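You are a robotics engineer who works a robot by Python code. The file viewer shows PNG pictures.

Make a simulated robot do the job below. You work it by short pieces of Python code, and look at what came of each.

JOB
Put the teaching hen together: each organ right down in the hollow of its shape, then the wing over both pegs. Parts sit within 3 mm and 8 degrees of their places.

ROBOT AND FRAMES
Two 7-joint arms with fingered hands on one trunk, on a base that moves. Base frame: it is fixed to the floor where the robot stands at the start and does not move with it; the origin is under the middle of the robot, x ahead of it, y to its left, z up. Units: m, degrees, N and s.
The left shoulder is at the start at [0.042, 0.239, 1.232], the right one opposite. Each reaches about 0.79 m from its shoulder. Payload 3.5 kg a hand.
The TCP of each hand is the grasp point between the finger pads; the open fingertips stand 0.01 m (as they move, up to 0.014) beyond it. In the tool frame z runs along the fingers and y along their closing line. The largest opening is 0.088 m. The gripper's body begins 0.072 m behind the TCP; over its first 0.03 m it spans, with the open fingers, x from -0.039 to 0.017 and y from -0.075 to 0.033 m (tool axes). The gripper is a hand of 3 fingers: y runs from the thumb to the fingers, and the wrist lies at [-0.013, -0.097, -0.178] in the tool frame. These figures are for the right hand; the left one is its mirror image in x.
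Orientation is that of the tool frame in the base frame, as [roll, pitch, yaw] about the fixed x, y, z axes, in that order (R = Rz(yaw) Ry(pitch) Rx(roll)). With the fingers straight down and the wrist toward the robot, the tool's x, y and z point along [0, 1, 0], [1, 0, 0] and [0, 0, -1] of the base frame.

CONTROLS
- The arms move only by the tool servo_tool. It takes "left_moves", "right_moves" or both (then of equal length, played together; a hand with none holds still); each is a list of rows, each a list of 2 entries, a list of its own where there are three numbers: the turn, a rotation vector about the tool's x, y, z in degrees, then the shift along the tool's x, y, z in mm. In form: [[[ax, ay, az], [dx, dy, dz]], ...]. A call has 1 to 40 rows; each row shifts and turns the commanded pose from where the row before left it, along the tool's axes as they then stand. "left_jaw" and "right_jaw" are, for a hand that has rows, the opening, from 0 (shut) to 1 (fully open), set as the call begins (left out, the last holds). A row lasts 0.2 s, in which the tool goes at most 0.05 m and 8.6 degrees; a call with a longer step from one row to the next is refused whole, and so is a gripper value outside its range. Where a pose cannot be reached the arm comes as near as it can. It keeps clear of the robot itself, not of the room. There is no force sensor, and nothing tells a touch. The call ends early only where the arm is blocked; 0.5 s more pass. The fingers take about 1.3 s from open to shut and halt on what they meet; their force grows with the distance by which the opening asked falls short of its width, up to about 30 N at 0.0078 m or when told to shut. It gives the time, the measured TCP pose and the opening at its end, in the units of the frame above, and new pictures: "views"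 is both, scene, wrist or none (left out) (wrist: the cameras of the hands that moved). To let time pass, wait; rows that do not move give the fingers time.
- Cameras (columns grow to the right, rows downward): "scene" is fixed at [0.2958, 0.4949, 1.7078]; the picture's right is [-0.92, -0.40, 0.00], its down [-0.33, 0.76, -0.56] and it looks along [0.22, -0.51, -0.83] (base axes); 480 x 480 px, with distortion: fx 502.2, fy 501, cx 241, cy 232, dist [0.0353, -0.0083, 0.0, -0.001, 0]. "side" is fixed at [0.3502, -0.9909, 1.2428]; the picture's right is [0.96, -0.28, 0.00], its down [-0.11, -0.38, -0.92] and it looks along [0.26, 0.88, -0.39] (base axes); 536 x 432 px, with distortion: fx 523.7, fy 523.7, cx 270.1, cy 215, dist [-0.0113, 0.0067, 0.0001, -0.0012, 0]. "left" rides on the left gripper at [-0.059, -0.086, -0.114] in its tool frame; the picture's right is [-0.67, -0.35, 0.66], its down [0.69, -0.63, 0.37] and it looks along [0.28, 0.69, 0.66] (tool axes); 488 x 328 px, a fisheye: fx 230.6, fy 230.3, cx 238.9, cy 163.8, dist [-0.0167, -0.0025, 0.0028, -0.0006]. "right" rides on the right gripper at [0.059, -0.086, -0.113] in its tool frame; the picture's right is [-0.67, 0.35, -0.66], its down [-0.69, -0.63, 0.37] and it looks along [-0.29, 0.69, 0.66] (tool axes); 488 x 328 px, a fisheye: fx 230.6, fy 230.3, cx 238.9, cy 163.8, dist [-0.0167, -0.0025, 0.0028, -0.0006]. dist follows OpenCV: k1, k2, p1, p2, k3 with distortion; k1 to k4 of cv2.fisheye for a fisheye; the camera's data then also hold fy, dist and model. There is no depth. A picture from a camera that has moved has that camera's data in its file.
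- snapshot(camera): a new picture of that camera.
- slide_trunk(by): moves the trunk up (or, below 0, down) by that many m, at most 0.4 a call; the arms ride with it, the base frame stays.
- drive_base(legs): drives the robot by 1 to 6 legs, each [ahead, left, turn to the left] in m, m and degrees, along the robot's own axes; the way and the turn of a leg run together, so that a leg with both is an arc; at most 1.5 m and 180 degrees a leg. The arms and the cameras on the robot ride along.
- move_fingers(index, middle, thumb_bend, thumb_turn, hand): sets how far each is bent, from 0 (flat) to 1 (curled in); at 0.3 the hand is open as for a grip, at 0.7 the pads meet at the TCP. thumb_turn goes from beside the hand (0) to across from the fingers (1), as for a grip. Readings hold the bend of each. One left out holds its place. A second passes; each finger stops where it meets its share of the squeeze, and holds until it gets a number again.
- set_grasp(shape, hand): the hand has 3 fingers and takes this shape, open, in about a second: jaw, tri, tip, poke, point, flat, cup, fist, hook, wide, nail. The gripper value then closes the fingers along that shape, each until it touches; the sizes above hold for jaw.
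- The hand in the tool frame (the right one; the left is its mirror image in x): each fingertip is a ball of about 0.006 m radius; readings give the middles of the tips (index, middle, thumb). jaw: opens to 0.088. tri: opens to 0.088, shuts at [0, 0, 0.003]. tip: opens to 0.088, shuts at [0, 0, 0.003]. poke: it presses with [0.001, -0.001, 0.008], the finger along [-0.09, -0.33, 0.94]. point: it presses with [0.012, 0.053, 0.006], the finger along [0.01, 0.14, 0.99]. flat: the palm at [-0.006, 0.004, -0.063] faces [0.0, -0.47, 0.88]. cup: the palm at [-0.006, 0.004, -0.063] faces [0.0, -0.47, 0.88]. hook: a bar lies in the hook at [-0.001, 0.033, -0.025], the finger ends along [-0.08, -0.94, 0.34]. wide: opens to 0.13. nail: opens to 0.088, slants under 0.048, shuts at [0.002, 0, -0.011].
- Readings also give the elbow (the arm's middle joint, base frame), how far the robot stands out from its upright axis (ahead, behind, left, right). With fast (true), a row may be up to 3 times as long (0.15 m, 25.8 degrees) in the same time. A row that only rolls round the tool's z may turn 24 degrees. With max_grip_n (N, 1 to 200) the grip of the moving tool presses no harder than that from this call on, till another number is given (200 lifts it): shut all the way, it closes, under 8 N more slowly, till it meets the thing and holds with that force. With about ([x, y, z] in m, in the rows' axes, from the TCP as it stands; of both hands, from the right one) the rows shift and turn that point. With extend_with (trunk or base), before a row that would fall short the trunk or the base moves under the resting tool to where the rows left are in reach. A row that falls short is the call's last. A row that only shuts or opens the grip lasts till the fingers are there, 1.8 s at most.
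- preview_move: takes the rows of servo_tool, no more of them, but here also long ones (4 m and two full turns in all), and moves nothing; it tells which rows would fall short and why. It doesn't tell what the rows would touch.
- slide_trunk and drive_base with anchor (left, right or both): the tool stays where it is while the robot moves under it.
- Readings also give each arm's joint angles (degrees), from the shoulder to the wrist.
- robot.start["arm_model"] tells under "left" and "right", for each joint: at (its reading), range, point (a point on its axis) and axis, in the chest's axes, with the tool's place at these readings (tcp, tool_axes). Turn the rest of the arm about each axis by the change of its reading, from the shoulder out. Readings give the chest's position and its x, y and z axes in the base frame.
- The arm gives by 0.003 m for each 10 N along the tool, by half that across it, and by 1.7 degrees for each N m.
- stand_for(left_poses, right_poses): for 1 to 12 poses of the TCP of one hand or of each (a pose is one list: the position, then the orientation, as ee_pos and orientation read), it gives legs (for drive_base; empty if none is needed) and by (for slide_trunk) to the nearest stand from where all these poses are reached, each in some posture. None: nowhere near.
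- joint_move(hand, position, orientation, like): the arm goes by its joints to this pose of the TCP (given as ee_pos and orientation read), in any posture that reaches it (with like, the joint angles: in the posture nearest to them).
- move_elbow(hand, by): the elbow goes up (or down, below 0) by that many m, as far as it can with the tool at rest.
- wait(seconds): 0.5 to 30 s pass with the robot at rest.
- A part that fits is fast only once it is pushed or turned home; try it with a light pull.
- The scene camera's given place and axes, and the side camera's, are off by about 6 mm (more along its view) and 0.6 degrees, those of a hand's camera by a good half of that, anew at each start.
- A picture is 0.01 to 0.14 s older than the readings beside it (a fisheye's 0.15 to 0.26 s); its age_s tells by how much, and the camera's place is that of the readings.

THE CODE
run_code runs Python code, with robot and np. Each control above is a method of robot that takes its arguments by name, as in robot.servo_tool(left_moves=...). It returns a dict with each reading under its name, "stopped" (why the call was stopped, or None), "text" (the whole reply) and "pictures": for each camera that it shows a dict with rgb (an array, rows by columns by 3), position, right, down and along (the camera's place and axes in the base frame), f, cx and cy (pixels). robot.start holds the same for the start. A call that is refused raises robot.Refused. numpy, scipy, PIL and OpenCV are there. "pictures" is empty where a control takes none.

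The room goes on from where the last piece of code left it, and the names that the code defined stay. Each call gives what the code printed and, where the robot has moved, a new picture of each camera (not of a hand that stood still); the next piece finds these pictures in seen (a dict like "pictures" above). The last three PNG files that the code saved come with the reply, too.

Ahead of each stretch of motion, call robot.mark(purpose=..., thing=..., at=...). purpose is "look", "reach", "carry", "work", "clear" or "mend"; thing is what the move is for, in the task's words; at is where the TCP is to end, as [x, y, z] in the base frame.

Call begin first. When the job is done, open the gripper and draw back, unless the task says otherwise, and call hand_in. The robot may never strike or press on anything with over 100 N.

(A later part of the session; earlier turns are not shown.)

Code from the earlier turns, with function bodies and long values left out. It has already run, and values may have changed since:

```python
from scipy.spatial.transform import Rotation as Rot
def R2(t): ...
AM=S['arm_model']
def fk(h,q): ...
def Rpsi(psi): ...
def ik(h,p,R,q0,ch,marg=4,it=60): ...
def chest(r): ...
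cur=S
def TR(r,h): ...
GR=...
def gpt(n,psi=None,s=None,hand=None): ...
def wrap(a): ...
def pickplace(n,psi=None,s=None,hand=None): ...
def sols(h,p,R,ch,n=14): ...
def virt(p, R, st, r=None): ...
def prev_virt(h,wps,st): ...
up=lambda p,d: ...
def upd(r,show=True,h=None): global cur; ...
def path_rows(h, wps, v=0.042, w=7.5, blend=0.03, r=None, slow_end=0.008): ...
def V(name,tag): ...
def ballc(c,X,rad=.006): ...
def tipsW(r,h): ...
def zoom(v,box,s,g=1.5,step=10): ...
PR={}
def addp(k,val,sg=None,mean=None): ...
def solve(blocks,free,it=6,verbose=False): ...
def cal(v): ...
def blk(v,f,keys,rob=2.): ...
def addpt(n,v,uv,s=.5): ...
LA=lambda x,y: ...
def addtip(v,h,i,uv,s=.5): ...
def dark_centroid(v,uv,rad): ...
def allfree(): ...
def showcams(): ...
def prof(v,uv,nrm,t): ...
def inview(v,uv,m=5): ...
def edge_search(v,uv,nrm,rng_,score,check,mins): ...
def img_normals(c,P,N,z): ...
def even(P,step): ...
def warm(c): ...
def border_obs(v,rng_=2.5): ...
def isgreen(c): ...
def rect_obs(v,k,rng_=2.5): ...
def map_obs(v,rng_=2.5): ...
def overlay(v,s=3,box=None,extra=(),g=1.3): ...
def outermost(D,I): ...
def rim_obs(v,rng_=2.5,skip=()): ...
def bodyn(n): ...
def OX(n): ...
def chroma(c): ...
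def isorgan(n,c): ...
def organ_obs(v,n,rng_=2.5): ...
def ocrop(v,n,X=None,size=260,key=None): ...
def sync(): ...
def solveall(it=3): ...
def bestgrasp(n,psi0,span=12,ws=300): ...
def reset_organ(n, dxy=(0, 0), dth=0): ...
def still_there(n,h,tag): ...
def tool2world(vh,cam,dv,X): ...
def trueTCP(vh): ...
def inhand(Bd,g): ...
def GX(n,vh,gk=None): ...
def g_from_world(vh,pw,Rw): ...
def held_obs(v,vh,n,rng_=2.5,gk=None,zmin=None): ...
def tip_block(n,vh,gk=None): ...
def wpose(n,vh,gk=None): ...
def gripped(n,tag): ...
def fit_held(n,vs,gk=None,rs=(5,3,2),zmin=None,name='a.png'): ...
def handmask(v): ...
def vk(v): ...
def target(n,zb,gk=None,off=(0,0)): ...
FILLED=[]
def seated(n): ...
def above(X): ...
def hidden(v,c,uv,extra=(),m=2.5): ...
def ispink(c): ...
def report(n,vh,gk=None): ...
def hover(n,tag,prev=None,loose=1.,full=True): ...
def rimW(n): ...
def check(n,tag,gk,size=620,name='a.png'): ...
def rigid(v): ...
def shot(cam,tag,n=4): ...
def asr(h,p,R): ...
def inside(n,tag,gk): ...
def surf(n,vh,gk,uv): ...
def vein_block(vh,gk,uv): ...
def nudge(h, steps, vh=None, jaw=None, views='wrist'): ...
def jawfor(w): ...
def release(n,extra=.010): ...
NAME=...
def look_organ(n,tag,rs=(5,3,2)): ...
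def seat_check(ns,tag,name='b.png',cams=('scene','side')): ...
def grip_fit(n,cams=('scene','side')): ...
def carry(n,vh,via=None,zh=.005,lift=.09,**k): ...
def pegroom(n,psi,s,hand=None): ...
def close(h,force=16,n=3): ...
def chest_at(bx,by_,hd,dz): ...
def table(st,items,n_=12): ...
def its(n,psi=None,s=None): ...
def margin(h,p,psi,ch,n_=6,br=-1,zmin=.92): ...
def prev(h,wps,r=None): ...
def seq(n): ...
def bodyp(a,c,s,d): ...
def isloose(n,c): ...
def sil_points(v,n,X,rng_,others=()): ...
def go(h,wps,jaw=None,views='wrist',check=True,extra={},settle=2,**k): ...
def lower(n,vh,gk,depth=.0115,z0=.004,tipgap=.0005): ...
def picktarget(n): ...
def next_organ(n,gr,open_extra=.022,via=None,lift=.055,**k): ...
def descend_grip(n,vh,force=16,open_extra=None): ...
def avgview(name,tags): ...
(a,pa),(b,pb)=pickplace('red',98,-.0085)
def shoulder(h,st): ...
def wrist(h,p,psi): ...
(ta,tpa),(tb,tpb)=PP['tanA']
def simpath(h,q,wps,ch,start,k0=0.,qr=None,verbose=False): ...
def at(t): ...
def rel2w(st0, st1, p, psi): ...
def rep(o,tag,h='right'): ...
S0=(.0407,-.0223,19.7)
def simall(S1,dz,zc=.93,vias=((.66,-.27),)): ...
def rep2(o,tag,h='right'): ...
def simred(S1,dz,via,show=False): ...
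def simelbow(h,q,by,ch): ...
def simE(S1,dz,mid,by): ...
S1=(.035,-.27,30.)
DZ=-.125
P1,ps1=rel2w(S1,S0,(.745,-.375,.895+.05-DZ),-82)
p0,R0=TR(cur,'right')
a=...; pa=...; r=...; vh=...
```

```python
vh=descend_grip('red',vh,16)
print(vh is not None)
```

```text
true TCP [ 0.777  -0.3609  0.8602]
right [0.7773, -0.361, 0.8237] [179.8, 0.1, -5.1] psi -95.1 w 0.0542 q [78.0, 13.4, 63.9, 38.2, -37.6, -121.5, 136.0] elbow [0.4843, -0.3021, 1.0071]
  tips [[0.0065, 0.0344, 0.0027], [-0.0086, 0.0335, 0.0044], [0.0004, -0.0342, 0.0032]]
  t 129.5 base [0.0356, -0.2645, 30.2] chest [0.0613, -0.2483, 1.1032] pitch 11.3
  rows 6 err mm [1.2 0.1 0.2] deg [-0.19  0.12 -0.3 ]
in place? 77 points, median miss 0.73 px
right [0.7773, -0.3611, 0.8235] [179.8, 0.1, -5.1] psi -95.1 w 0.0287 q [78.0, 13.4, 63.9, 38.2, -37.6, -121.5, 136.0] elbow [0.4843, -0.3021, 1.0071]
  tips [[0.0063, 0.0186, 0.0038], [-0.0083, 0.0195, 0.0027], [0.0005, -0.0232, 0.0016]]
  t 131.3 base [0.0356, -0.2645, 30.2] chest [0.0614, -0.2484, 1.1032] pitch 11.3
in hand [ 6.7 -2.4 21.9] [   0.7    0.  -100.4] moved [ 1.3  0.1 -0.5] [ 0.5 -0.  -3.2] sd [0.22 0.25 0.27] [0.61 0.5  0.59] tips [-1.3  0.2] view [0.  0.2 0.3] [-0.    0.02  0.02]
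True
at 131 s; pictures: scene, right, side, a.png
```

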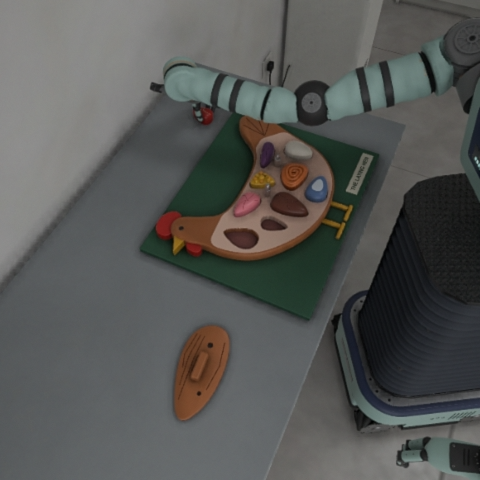

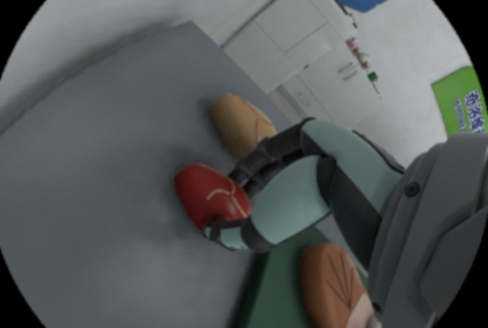

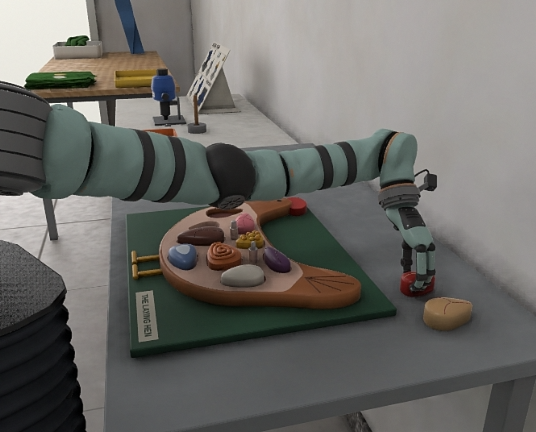

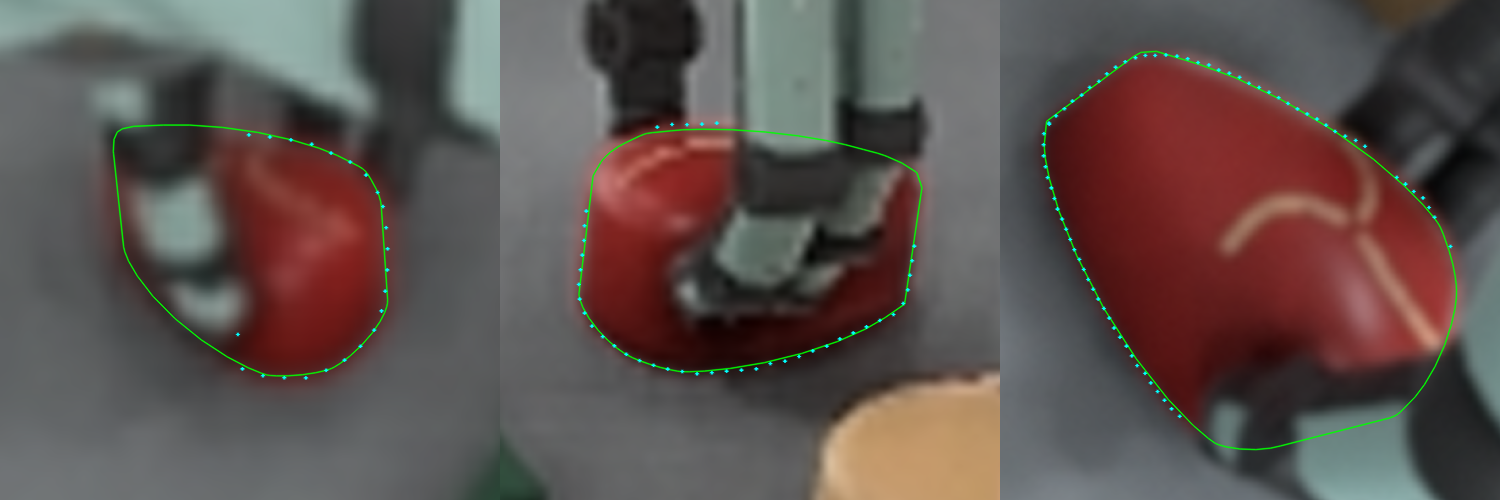

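```python
solveall(2);sync()
ch=chest(cur); s=TR(cur,'right'); q0=np.array(cur['right_joint angles'])
pt,Rt=target('red',PR['zt'][0]+.006); pbs=wrap(Rot.from_matrix(Rt).as_euler('xyz',degrees=True)[2]-90); print(pt,pbs)
def swivel(h,q,ch):
    P,R,pts,axs=fk(h,q); S,E,W=[ch[0]+ch[1]@pts[i] for i in(1,3,5)]; u=(W-S)/np.linalg.norm(W-S); e=(E-S)-u*((E-S)@u); dn=np.array([0,0,-1.]); dn-=u*(dn@u); dn/=np.linalg.norm(dn); sd=np.cross(dn,u)*(1 if h=='right' else -1)
    return np.degrees(np.arctan2(e@sd,e@dn)),np.linalg.norm(e)
print('now',swivel('right',q0,ch))
for mid in[((.78,-.38,.93),0),((.80,-.42,.93),0),((.80,-.42,.93),30),((.78,-.46,.93),20),((.77,-.42,.93),50),((.76,-.38,.93),70),((.75,-.36,.93),90),((.72,-.32,.93),95)]:
    o=simpath('right',q0,[(up(s[0],.06),s[1]),((.80,-.39,.92),-30),mid],ch,s); print(mid,np.round(swivel('right',o[-1][0],ch),2)); q=rep(o,'lift')
    q,el=simelbow('right',q,1.06-o[-1][2][2],ch); print('  elbow ->',q.round().astype(int).tolist(),el.round(3),np.round(swivel('right',q,ch),2))
    q=rep(simpath('right',q,[(up(pt,.05),Rt),(up(pt,-.017),Rt)],ch,(np.array(mid[0]),Rpsi(mid[1]))),'red place')
```

```text
[ 0.4978 -0.0919  0.8666] 100.47940096481409
now (np.float64(-42.83186729595135), np.float64(0.06868652711700299))
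((0.78, -0.38, 0.93), 0) [-25.04   0.19]
  lift         err 0.0003 minmarg 32 lowest elbow [ 0.461 -0.328  0.936] end q [63, 13, 51, 90, 18, -118, 25] [ 0.462 -0.328  0.936]
  elbow -> [95, 2, 94, 91, -28, -87, -18] [ 0.456 -0.224  1.061] [-74.72   0.19]
  red place    err 0.0399 minmarg 4 lowest elbow [ 0.448 -0.215  1.062] end q [124, -19, 143, 98, -27, -114, -91] [ 0.332 -0.134  1.148]
((0.8, -0.42, 0.93), 0) [-23.71   0.18]
  lift         err 0.0003 minmarg 32 lowest elbow [ 0.471 -0.34   0.942] end q [63, 19, 53, 84, 20, -116, 22] [ 0.478 -0.358  0.946]
  elbow -> [93, 9, 94, 85, -26, -88, -20] [ 0.481 -0.257  1.061] [-73.81   0.18]
  red place    err 0.0399 minmarg 4 lowest elbow [ 0.474 -0.246  1.062] end q [124, -19, 143, 98, -27, -114, -91] [ 0.332 -0.134  1.148]
((0.8, -0.42, 0.93), 30) [-27.46   0.16]
  lift         err 0.0003 minmarg 32 lowest elbow [ 0.47  -0.341  0.941] end q [65, 25, 59, 77, 41, -126, -1] [ 0.494 -0.38   0.965]
  elbow -> [90, 18, 94, 77, -6, -109, -37] [ 0.504 -0.299  1.062] [-72.7    0.16]
  red place    err 0.0399 minmarg 4 lowest elbow [ 0.497 -0.284  1.063] end q [124, -19, 143, 98, -27, -114, -91] [ 0.332 -0.134  1.148]
((0.78, -0.46, 0.93), 20) [-29.22   0.18]
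  lift         err 0.0003 minmarg 32 lowest elbow [ 0.47  -0.351  0.937] end q [63, 23, 62, 85, 38, -128, 4] [ 0.486 -0.381  0.952]
  elbow -> [91, 17, 96, 85, -9, -107, -37] [ 0.502 -0.295  1.063] [-74.68   0.18]
  red place    err 0.0399 minmarg 4 lowest elbow [ 0.496 -0.282  1.065] end q [124, -19, 143, 98, -27, -114, -91] [ 0.332 -0.134  1.148]
((0.77, -0.42, 0.93), 50) [-37.3    0.16]
  lift         err 0.0003 minmarg 17 lowest elbow [ 0.467 -0.342  0.936] end q [69, 24, 67, 77, 54, -146, -9] [ 0.499 -0.368  0.979]
  elbow -> [89, 20, 94, 78, 9, -130, -43] [ 0.508 -0.311  1.06 ] [-72.19   0.16]
  red place    err 0.0399 minmarg 4 lowest elbow [ 0.502 -0.295  1.062] end q [124, -19, 143, 98, -27, -114, -91] [ 0.332 -0.134  1.148]
((0.76, -0.38, 0.93), 70) [-49.72   0.15]
  lift         err 0.0003 minmarg 4 lowest elbow [ 0.464 -0.336  0.935] end q [78, 22, 75, 71, 55, -160, -17] [ 0.505 -0.338  1.013]
  elbow -> [89, 20, 92, 71, 21, -145, -43] [ 0.508 -0.31   1.061] [-70.76   0.15]
  red place    err 0.0399 minmarg 4 lowest elbow [ 0.501 -0.292  1.062] end q [124, -19, 143, 98, -27, -114, -91] [ 0.332 -0.134  1.148]
((0.75, -0.36, 0.93), 90) [-73.05   0.13]
  lift         err 0.0003 minmarg 4 lowest elbow [ 0.463 -0.335  0.935] end q [91, 23, 94, 62, 29, -160, -43] [ 0.513 -0.318  1.073]
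[elbow limit]  elbow -> [91, 23, 94, 62, 29, -160, -43] [ 0.513 -0.318  1.073] [-73.05   0.13]
  red place    err 0.0399 minmarg 4 lowest elbow [ 0.505 -0.296  1.079] end q [124, -19, 143, 98, -27, -114, -91] [ 0.332 -0.134  1.148]
((0.72, -0.32, 0.93), 95) [-81.6    0.15]
  lift         err 0.0003 minmarg 4 lowest elbow [ 0.458 -0.328  0.932] end q [97, 14, 100, 71, 18, -160, -52] [ 0.493 -0.271  1.089]
[elbow limit]  elbow -> [97, 14, 100, 71, 18, -160, -52] [ 0.493 -0.271  1.089] [-81.6    0.15]
  red place    err 0.0399 minmarg 4 lowest elbow [ 0.368 -0.151  1.088] end q [124, -19, 143, 98, -27, -114, -91] [ 0.332 -0.134  1.148]
at 131 s; pictures: none, as the robot has not moved
```

```python
def simjoint(h,qa,qb,ch,n=13):
    for t in np.linspace(0,1,n):
        q=qa+(qb-qa)*t; P,R,pts,axs=fk(h,q); p=ch[0]+ch[1]@P; Rw=ch[1]@R
        print('   t%.2f'%t,'tcp',p.round(3),'tilt %d'%np.degrees(np.arccos(-Rw[2,2])),'psi %d'%np.degrees(np.arctan2(Rw[1,1],Rw[0,1])),'elbow',(ch[0]+ch[1]@pts[3]).round(2),'wrist',(ch[0]+ch[1]@pts[5]).round(2))
for start,ze in[(((.78,-.37,.93),-70),.95),(((.79,-.38,.94),-30),.95)]:
    o=simpath('right',q0,[(up(s[0],.06),s[1]),start],ch,s); qa=rep(o,'lift')
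    pe=np.r_[pt[:2],ze]; qb,e=ik('right',pe,Rt,[58,55,-45,109,97,-80,18],ch); print(qb.round(),e,swivel('right',qb,ch))
    simjoint('right',qa,qb,ch)
    q=rep(simpath('right',qb,[(up(pt,-.017),Rt)],ch,(pe,Rt)),'red place')
    q=rep(simpath('right',q,[(up(b,.08),pb),(up(ta,.09),tpa),(ta,tpa)],ch,(up(pt,-.017),Rt)),'tan pick')
    q=rep(simpath('right',q,[(up(ta,.09),tpa),(up(tb,.065),tpb),(tb,tpb)],ch,(ta,Rpsi(tpa))),'tan place')
```

```text
lift         err 0.0003 minmarg 32 lowest elbow [ 0.471 -0.279  0.994] end q [76, 9, 52, 66, -29, -122, 96] [ 0.471 -0.279  0.994]
[ 69.  54. -41. 111. 110. -84.  19.] 9.644091163993683e-06 (np.float64(70.40675827492602), np.float64(0.22481580208641466))
   t0.00 tcp [ 0.78 -0.37  0.93] tilt 0 psi -70 elbow [ 0.47 -0.28  0.99] wrist [ 0.74 -0.28  1.11]
   t0.08 tcp [ 0.809 -0.356  0.976] tilt 8 psi -60 elbow [ 0.48 -0.29  1.  ] wrist [ 0.73 -0.29  1.15]
   t0.17 tcp [ 0.83  -0.334  1.025] tilt 16 psi -48 elbow [ 0.49 -0.31  1.  ] wrist [ 0.71 -0.29  1.18]
   t0.25 tcp [ 0.839 -0.304  1.072] tilt 22 psi -36 elbow [ 0.5  -0.32  1.01] wrist [ 0.69 -0.29  1.21]
   t0.33 tcp [ 0.835 -0.265  1.112] tilt 27 psi -23 elbow [ 0.5  -0.34  1.01] wrist [ 0.67 -0.28  1.23]
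   t0.42 tcp [ 0.819 -0.22   1.141] tilt 30 psi -7 elbow [ 0.51 -0.35  1.01] wrist [ 0.65 -0.26  1.25]
   t0.50 tcp [ 0.791 -0.174  1.153] tilt 32 psi 10 elbow [ 0.51 -0.36  1.02] wrist [ 0.63 -0.25  1.25]
   t0.58 tcp [ 0.754 -0.13   1.148] tilt 31 psi 29 elbow [ 0.52 -0.38  1.02] wrist [ 0.61 -0.23  1.25]
   t0.67 tcp [ 0.71  -0.094  1.126] tilt 28 psi 47 elbow [ 0.52 -0.4   1.03] wrist [ 0.59 -0.21  1.24]
   t0.75 tcp [ 0.661 -0.07   1.089] tilt 24 psi 64 elbow [ 0.52 -0.41  1.03] wrist [ 0.57 -0.2   1.22]
   t0.83 tcp [ 0.608 -0.062  1.044] tilt 18 psi 77 elbow [ 0.52 -0.43  1.03] wrist [ 0.56 -0.19  1.19]
   t0.92 tcp [ 0.553 -0.069  0.995] tilt 10 psi 89 elbow [ 0.52 -0.44  1.04] wrist [ 0.54 -0.18  1.16]
   t1.00 tcp [ 0.498 -0.092  0.95 ] tilt 0 psi 100 elbow [ 0.52 -0.46  1.04] wrist [ 0.53 -0.19  1.13]
  red place    err 0.0000 minmarg 33 lowest elbow [ 0.501 -0.468  0.979] end q [57, 49, -43, 108, 96, -77, 10] [ 0.501 -0.468  0.979]
  tan pick     err 0.0003 minmarg 21 lowest elbow [ 0.505 -0.468  0.989] end q [58, 62, -25, 28, 136, -107, -60] [ 0.506 -0.523  1.034]
  tan place    err 0.0001 minmarg 21 lowest elbow [ 0.506 -0.411  0.984] end q [64, 41, -46, 93, 97, -77, 6] [ 0.506 -0.411  0.984]
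  lift         err 0.0003 minmarg 31 lowest elbow [ 0.466 -0.31   0.954] end q [67, 11, 47, 83, -5, -115, 52] [ 0.466 -0.31   0.954]
[ 69.  54. -41. 111. 110. -84.  19.] 9.644091163993683e-06 (np.float64(70.40675827492602), np.float64(0.22481580208641466))
   t0.00 tcp [ 0.79 -0.38  0.94] tilt 0 psi -29 elbow [ 0.47 -0.31  0.95] wrist [ 0.7  -0.34  1.12]
   t0.08 tcp [ 0.811 -0.351  0.994] tilt 9 psi -20 elbow [ 0.48 -0.32  0.96] wrist [ 0.69 -0.33  1.15]
   t0.17 tcp [ 0.82  -0.316  1.044] tilt 17 psi -11 elbow [ 0.48 -0.33  0.97] wrist [ 0.67 -0.32  1.18]
   t0.25 tcp [ 0.817 -0.274  1.087] tilt 24 psi 0 elbow [ 0.49 -0.34  0.98] wrist [ 0.66 -0.3   1.21]
   t0.33 tcp [ 0.802 -0.23   1.118] tilt 29 psi 13 elbow [ 0.5  -0.36  0.98] wrist [ 0.64 -0.28  1.22]
   t0.42 tcp [ 0.778 -0.184  1.136] tilt 32 psi 27 elbow [ 0.5  -0.37  0.99] wrist [ 0.62 -0.27  1.23]
   t0.50 tcp [ 0.747 -0.142  1.139] tilt 34 psi 42 elbow [ 0.51 -0.38  1.  ] wrist [ 0.6  -0.25  1.24]
   t0.58 tcp [ 0.709 -0.106  1.127] tilt 33 psi 56 elbow [ 0.51 -0.39  1.01] wrist [ 0.59 -0.23  1.23]
   t0.67 tcp [ 0.668 -0.079  1.103] tilt 30 psi 68 elbow [ 0.52 -0.41  1.01] wrist [ 0.57 -0.21  1.22]
   t0.75 tcp [ 0.626 -0.064  1.069] tilt 25 psi 78 elbow [ 0.52 -0.42  1.02] wrist [ 0.56 -0.2   1.2 ]
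   t0.83 tcp [ 0.583 -0.061  1.029] tilt 18 psi 87 elbow [ 0.52 -0.43  1.03] wrist [ 0.55 -0.19  1.18]
   t0.92 tcp [ 0.54  -0.071  0.988] tilt 9 psi 94 elbow [ 0.52 -0.45  1.03] wrist [ 0.54 -0.19  1.16]
   t1.00 tcp [ 0.498 -0.092  0.95 ] tilt 0 psi 100 elbow [ 0.52 -0.46  1.04] wrist [ 0.53 -0.19  1.13]
  red place    err 0.0000 minmarg 33 lowest elbow [ 0.501 -0.468  0.979] end q [57, 49, -43, 108, 96, -77, 10] [ 0.501 -0.468  0.979]
  tan pick     err 0.0003 minmarg 21 lowest elbow [ 0.505 -0.468  0.989] end q [58, 62, -25, 28, 136, -107, -60] [ 0.506 -0.523  1.034]
  tan place    err 0.0001 minmarg 21 lowest elbow [ 0.506 -0.411  0.984] end q [64, 41, -46, 93, 97, -77, 6] [ 0.506 -0.411  0.984]
at 131 s; pictures: none, as the robot has not moved
```

```python
robot.mark(purpose='carry',thing=NAME['red'],at=[float(v) for v in target('red',PR['zt'][0]-.011)[0]])
r=upd(robot.move_elbow(hand='right',by=-.03),h='right')
ch=chest(cur); s=TR(cur,'right'); q0=np.array(cur['right_joint angles']); print('swivel',swivel('right',q0,ch))
for mid in[((.78,-.38,.93),0),((.79,-.41,.93),0),((.80,-.43,.93),-10),((.79,-.41,.93),15)]:
    o=simpath('right',q0,[(up(s[0],.06),s[1]),mid],ch,s); print(mid,np.round(swivel('right',o[-1][0],ch),2)); q=rep(o,'lift')
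```

```text
right [0.7773, -0.3614, 0.8238] [179.5, 0.0, -5.0] psi -95.0 w 0.0285 q [72.5, 17.6, 42.0, 38.9, -7.9, -133.9, 146.3] elbow [0.4894, -0.3206, 0.987]
  tips [[0.0063, 0.0186, 0.0038], [-0.0083, 0.0195, 0.0027], [0.0005, -0.0232, 0.0016]]
  t 132.2 base [0.0357, -0.2645, 30.2] chest [0.0636, -0.2486, 1.1021] pitch 11.4
swivel (np.float64(-20.055942598791965), np.float64(0.07044711916360655))
((0.78, -0.38, 0.93), 0) [5.7  0.19]
  lift         err 0.0001 minmarg 21 lowest elbow [ 0.468 -0.407  0.915] end q [50, 29, 29, 90, 46, -125, 51] [ 0.47  -0.427  0.918]
((0.79, -0.41, 0.93), 0) [7.12 0.18]
  lift         err 0.0001 minmarg 21 lowest elbow [ 0.471 -0.418  0.918] end q [49, 33, 30, 87, 48, -122, 48] [ 0.474 -0.447  0.924]
((0.8, -0.43, 0.93), -10) [7.45 0.18]
  lift         err 0.0001 minmarg 21 lowest elbow [ 0.476 -0.422  0.926] end q [50, 34, 30, 84, 42, -121, 54] [ 0.478 -0.449  0.93 ]
((0.79, -0.41, 0.93), 15) [8.02 0.18]
  lift         err 0.0001 minmarg 21 lowest elbow [ 0.469 -0.422  0.915] end q [48, 36, 32, 85, 58, -121, 34] [ 0.476 -0.462  0.929]
at 132 s; pictures: scene, side
```

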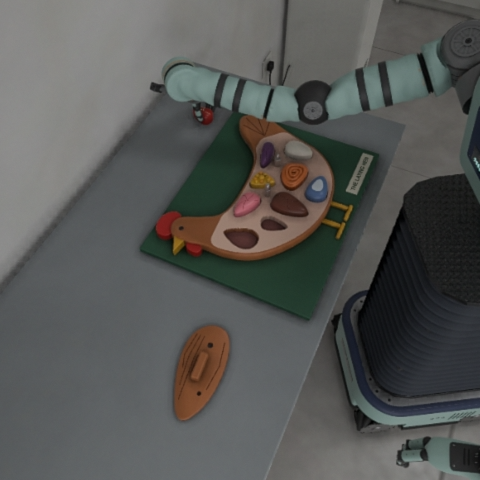

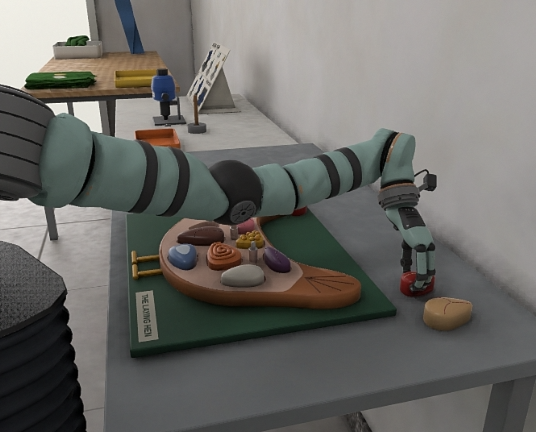

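```python
res=[]
for x in(.74,.78,.81):
  for y in(-.36,-.41,-.46):
    for z in(.89,.93):
      for ps in(0,25,50):
        mid=((x,y,z),ps); o=simpath('right',q0,[(up(s[0],.05),s[1]),mid],ch,s)
        if max(e for _,e,_ in o)<1e-3: res.append((round(swivel('right',o[-1][0],ch)[0],1),round(swivel('right',o[-1][0],ch)[1],2),round(min(el[2] for _,_,el in o),3),mid))
for t in sorted(res,reverse=True)[:30]: print(*t)
```

```text
15.5 0.15 0.909 ((0.81, -0.46, 0.89), 25)
15.2 0.15 0.91 ((0.81, -0.41, 0.89), 25)
14.9 0.16 0.913 ((0.81, -0.46, 0.89), 0)
14.8 0.16 0.913 ((0.81, -0.36, 0.89), 25)
14.3 0.17 0.896 ((0.78, -0.46, 0.89), 25)
13.8 0.17 0.915 ((0.81, -0.41, 0.89), 0)
13.7 0.18 0.897 ((0.78, -0.41, 0.89), 25)
13.6 0.13 0.909 ((0.81, -0.36, 0.89), 50)
13.5 0.14 0.895 ((0.78, -0.46, 0.89), 50)
13.4 0.15 0.896 ((0.78, -0.41, 0.89), 50)
13.4 0.13 0.907 ((0.81, -0.41, 0.89), 50)
13.3 0.18 0.899 ((0.78, -0.36, 0.89), 25)
13.3 0.16 0.898 ((0.78, -0.36, 0.89), 50)
13.2 0.17 0.881 ((0.74, -0.46, 0.89), 50)
13.2 0.12 0.906 ((0.81, -0.46, 0.89), 50)
12.8 0.18 0.898 ((0.78, -0.46, 0.89), 0)
12.8 0.17 0.918 ((0.81, -0.36, 0.89), 0)
12.5 0.18 0.881 ((0.74, -0.41, 0.89), 50)
11.9 0.18 0.883 ((0.74, -0.36, 0.89), 50)
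11.7 0.2 0.88 ((0.74, -0.46, 0.89), 25)
11.6 0.19 0.898 ((0.78, -0.41, 0.89), 0)
10.8 0.2 0.879 ((0.74, -0.41, 0.89), 25)
10.6 0.18 0.901 ((0.78, -0.36, 0.89), 0)
10.2 0.2 0.881 ((0.74, -0.36, 0.89), 25)
9.9 0.15 0.919 ((0.81, -0.46, 0.93), 25)
9.8 0.17 0.925 ((0.81, -0.46, 0.93), 0)
9.7 0.16 0.924 ((0.81, -0.36, 0.93), 25)
9.7 0.16 0.921 ((0.81, -0.41, 0.93), 25)
9.2 0.21 0.877 ((0.74, -0.46, 0.89), 0)
8.9 0.17 0.928 ((0.81, -0.41, 0.93), 0)
at 132 s; pictures: none, as the robot has not moved
```

```python
s=TR(cur,'right')
r=go('right',[(up(s[0],.05),s[1]),((.803,-.38,.892),12)],blend=.025,settle=0,views=None,slow_end=.02)
if r is not None:
    ch=chest(cur); q0=np.array(cur['right_joint angles']); sw=swivel('right',q0,ch); print('swivel',sw)
    if sw[0]>6:
        r=upd(robot.move_elbow(hand='right',by=float(1.05-cur['right_elbow'][2])),h='right')
        ch=chest(cur); q0=np.array(cur['right_joint angles']); print('swivel',swivel('right',q0,ch)); s=TR(cur,'right')
        q=rep(simpath('right',q0,[((.70,-.27,.925),45),(up(pt,.05),Rt),(up(pt,-.017),Rt)],ch,s),'red place')
        q=rep(simpath('right',q,[(up(b,.08),pb),(up(ta,.09),tpa),(ta,tpa)],ch,(up(pt,-.017),Rt)),'tan pick')
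        q=rep(simpath('right',q,[(up(ta,.09),tpa),(up(tb,.065),tpb),(tb,tpb)],ch,(ta,Rpsi(tpa))),'tan place')
```

```text
right [0.802, -0.3813, 0.892] [179.5, -0.3, 101.9] psi 11.9 w 0.0284 q [45.7, 35.9, 23.2, 81.9, 53.3, -108.7, 37.8] elbow [0.4669, -0.4722, 0.9238]
  tips [[0.0063, 0.0186, 0.0038], [-0.0094, 0.0191, 0.0028], [0.0005, -0.0232, 0.0016]]
  t 136.1 base [0.0356, -0.2645, 30.2] chest [0.0626, -0.2498, 1.1029] pitch 11.3
  rows 17 err mm [-1.  -1.3  0. ] deg [ 0.4  -0.43 -0.1 ]
swivel (np.float64(16.147957730247104), np.float64(0.1704208737186981))
right [0.802, -0.3798, 0.8898] [179.7, -0.3, 102.0] psi 12.0 w 0.0274 q [46.5, 72.9, -24.5, 81.8, 79.0, -76.8, 55.3] elbow [0.4801, -0.5873, 1.0394]
  tips [[0.0063, 0.0186, 0.0038], [-0.0094, 0.0191, 0.0028], [0.0005, -0.0222, 0.002]]
  t 137.5 base [0.0356, -0.2645, 30.2] chest [0.0635, -0.2499, 1.1012] pitch 11.5
swivel (np.float64(75.49635809832128), np.float64(0.17020347553959667))
  red place    err 0.0000 minmarg 32 lowest elbow [ 0.494 -0.463  0.957] end q [54, 46, -38, 108, 96, -83, 11] [ 0.494 -0.463  0.957]
  tan pick     err 0.0002 minmarg 25 lowest elbow [ 0.499 -0.462  0.967] end q [56, 61, -17, 31, 131, -109, -57] [ 0.505 -0.528  1.025]
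  tan place    err 0.0001 minmarg 25 lowest elbow [ 0.499 -0.406  0.964] end q [62, 37, -40, 93, 96, -83, 7] [ 0.499 -0.406  0.964]
at 138 s; pictures: scene, right, side
```

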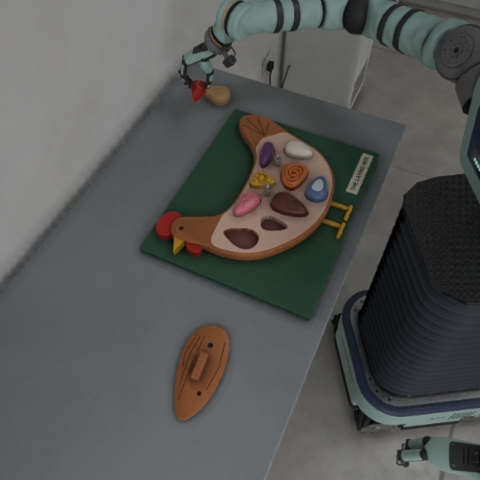

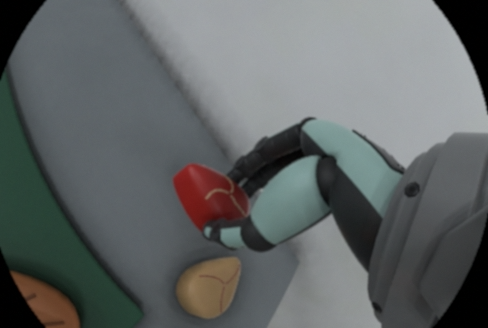

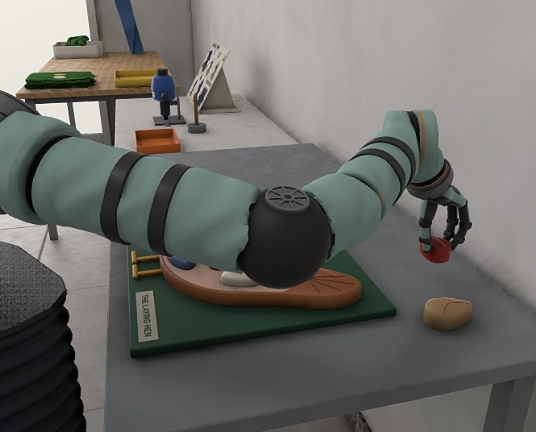

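```python
v=shot('right','overtan'); vk(v); v.occ=[GX('red',v,'g_red')]; v.filled=list(FILLED)
pt,Rt=target('red',PR['zt'][0]+.008)
r=go('right',[((.70,-.27,.922),45),(up(pt,.05),Rt),(pt,Rt)],blend=.03)
if r is not None:
    vh,gk=hover('red','hov_red'); check('red','hov_red',gk)
```

```text
right [0.4997, -0.0928, 0.8711] [179.6, -0.2, -169.6] psi 100.4 w 0.0273 q [57.2, 47.6, -38.6, 109.4, 99.0, -83.6, 13.6] elbow [0.5025, -0.4657, 0.9783]
  tips [[0.0063, 0.0186, 0.0038], [-0.0094, 0.0191, 0.0028], [0.0005, -0.0222, 0.002]]
  t 141.8 base [0.0356, -0.2645, 30.2] chest [0.0613, -0.2479, 1.1028] pitch 11.4
  rows 17 err mm [ 1.9 -0.9  2.5] deg [-0.12  0.21 -0.08]
in hand [ 6.5 -2.2 23.1] [   2.3   -1.6 -100. ] moved [-0.4  0.1  1. ] [ 1.8 -1.6  0.4] sd [0.29 0.37 0.35] [1.34 0.95 0.75] tips [-1.5 -0.2] view [0.3 0.1 0.3] [ 0.04 -0.08  0.04]
red off mm [1.5 0.2] bottom over top mm 8.8..10.6 rot [-1.6 -1.8  0.4] gap 0.2..4.2
scene [-4.1 -2.5  2.5] [-0.56  0.31 -0.32]
side [ 1.  -0.7 -2.8] [ 0.06 -0.36 -0.1 ]
right [ 0.7  2.1 -2.2] [-0.3  -0.21 -0.01]
left [-4.4  1.4 -0.9] [ 0.23  0.1  -0.25]
at 142 s; pictures: scene, right, side, b.png, a.png
```

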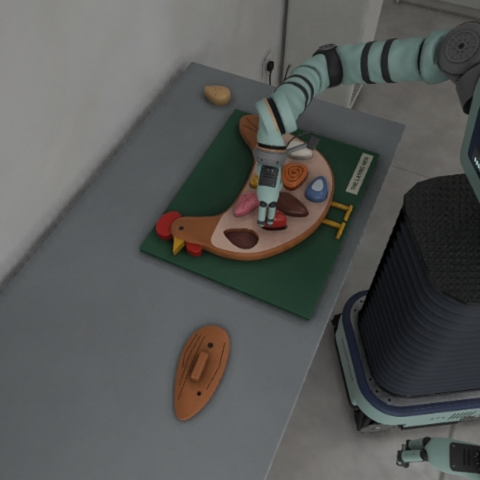

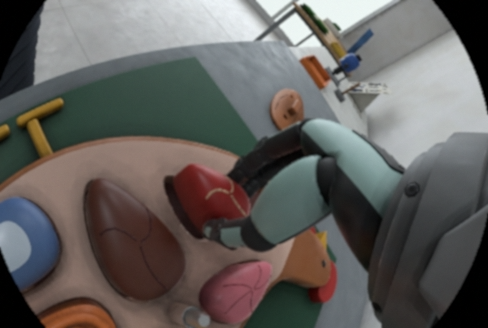

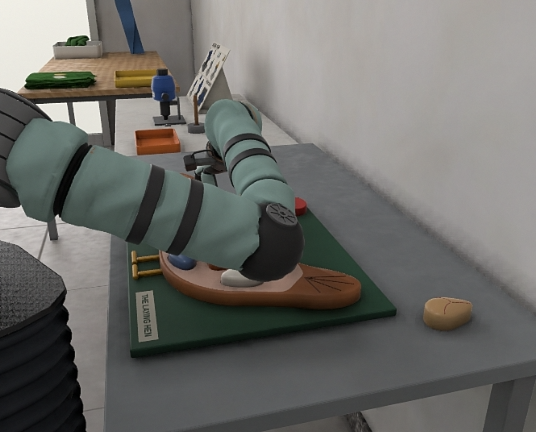

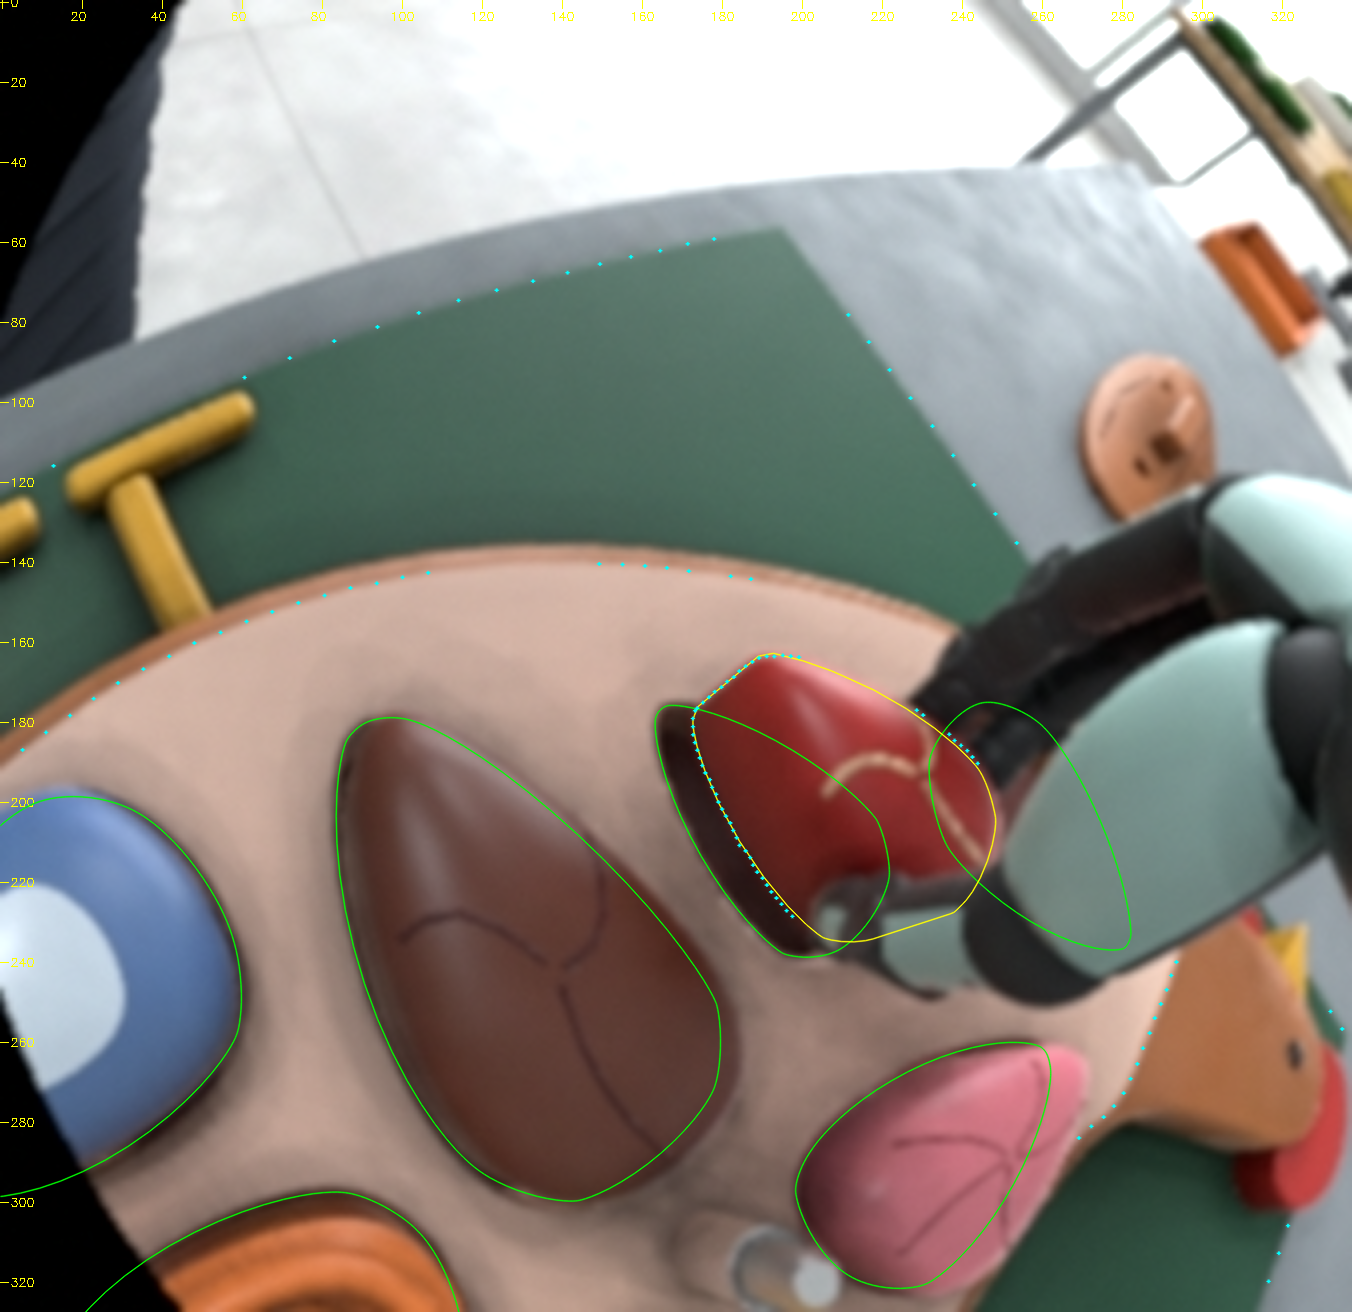

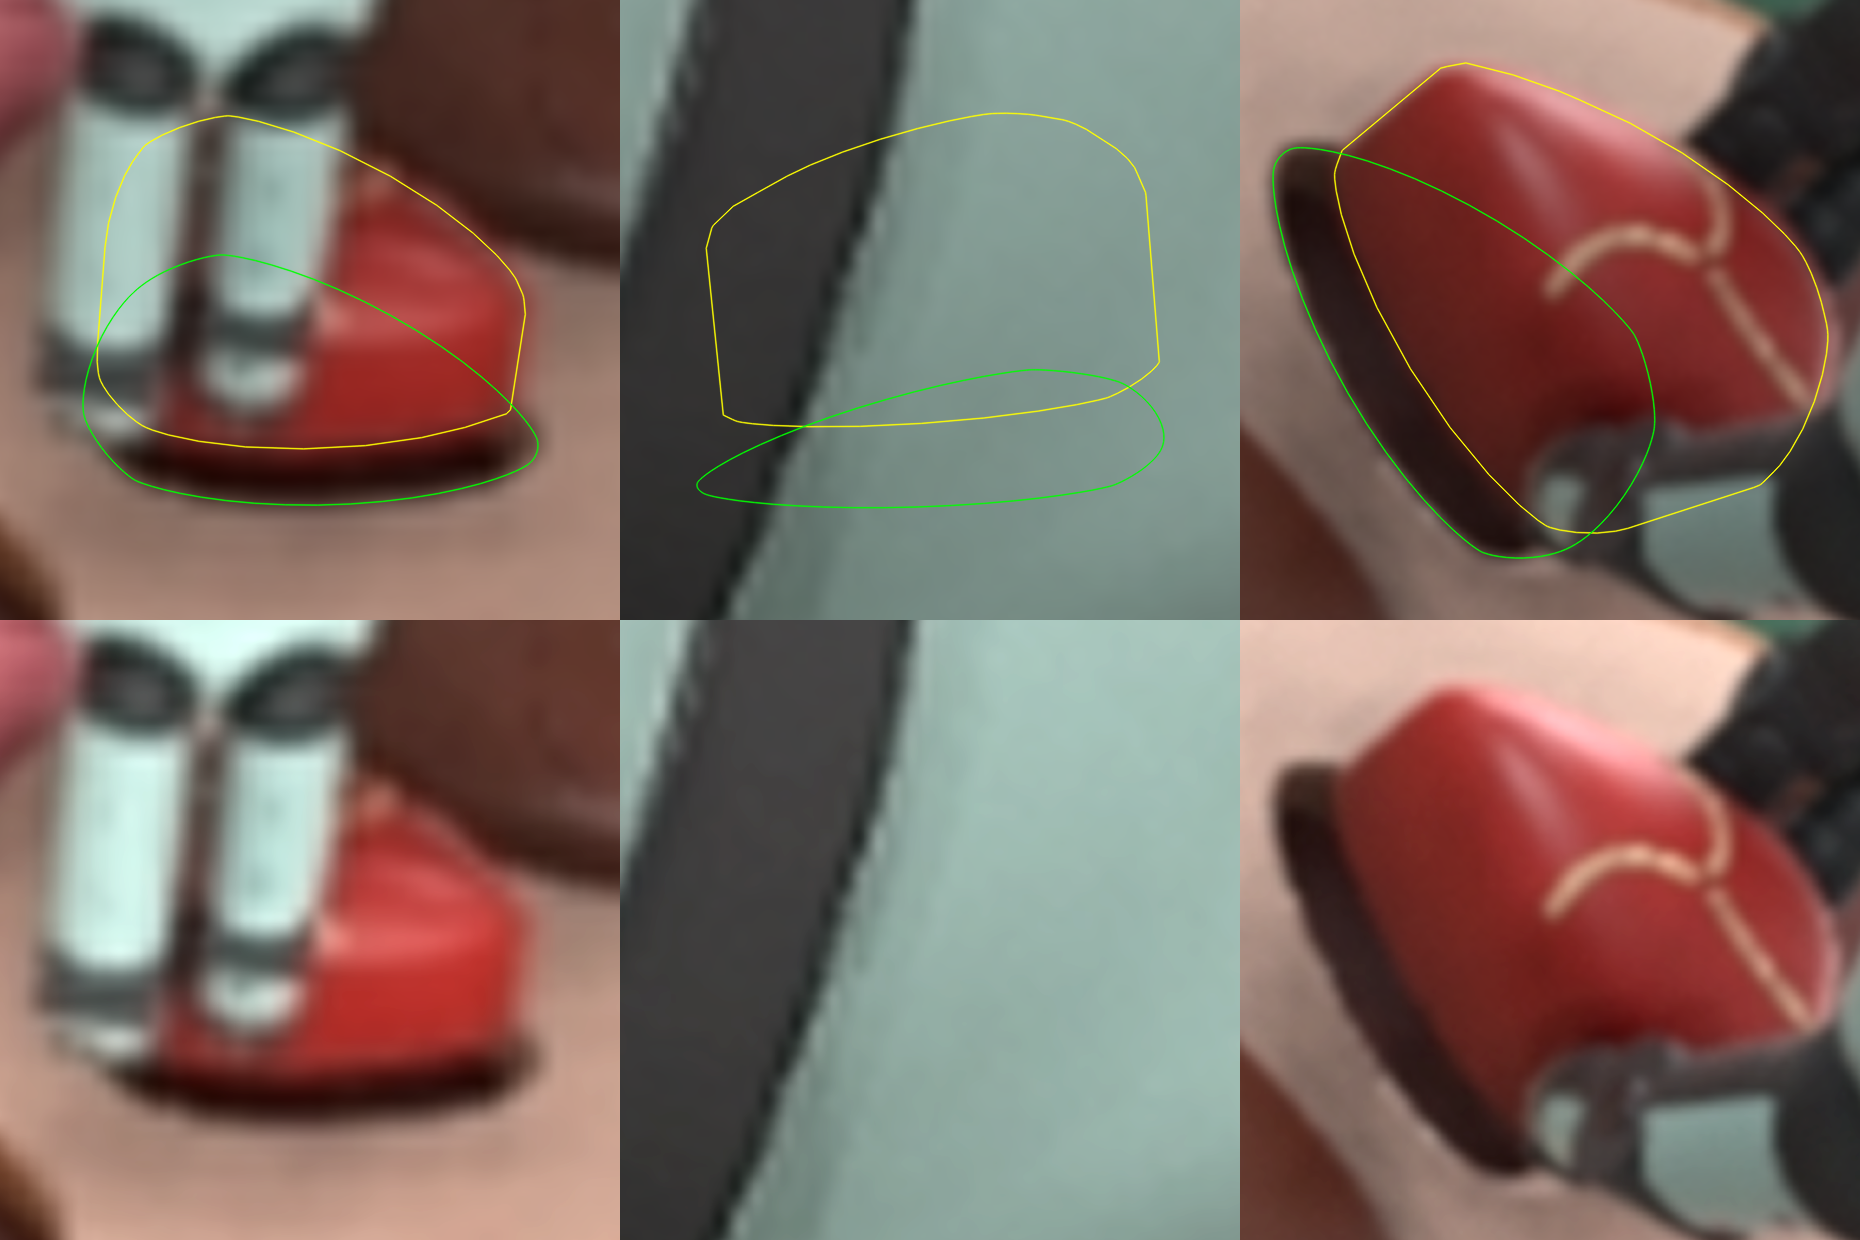

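```python
r=lower('red',vh,gk)
vh,g2=inside('red','in_red',gk)
```

```text
depth 11.5 tip clearance mm [2.6 3.1 2.6]
right [0.498, -0.0929, 0.8498] [177.6, -1.5, -170.1] psi 99.9 w 0.0273 q [53.3, 46.6, -37.8, 108.3, 97.0, -80.1, 10.1] elbow [0.4885, -0.4712, 0.9588]
  tips [[0.0063, 0.0186, 0.0038], [-0.0094, 0.0191, 0.0028], [0.0005, -0.0222, 0.002]]
  t 143.7 base [0.0356, -0.2645, 30.2] chest [0.0612, -0.2481, 1.1028] pitch 11.4
  aim [ 0.4983 -0.0928  0.85  ] err [-0.3 -0.1 -0.2]
in hand [ 5.9 -1.7 23.3] [  2.2  -2.6 -99.4] moved [-0.6  0.5  0.3] [-0.1 -1.   0.7] sd [0.45 0.53 0.46] [1.5  1.22 1.07] tips [-1.3 -1. ] view [ 0.4  0.2 -0.2] [ 0.01 -0.04  0.05]
red off mm [0.4 0.4] bottom over top mm -11.8..-10.8 rot [ 0.3 -1.   0.5] gap 1.3..3.2
at 144 s; pictures: scene, right, side, a.png
```

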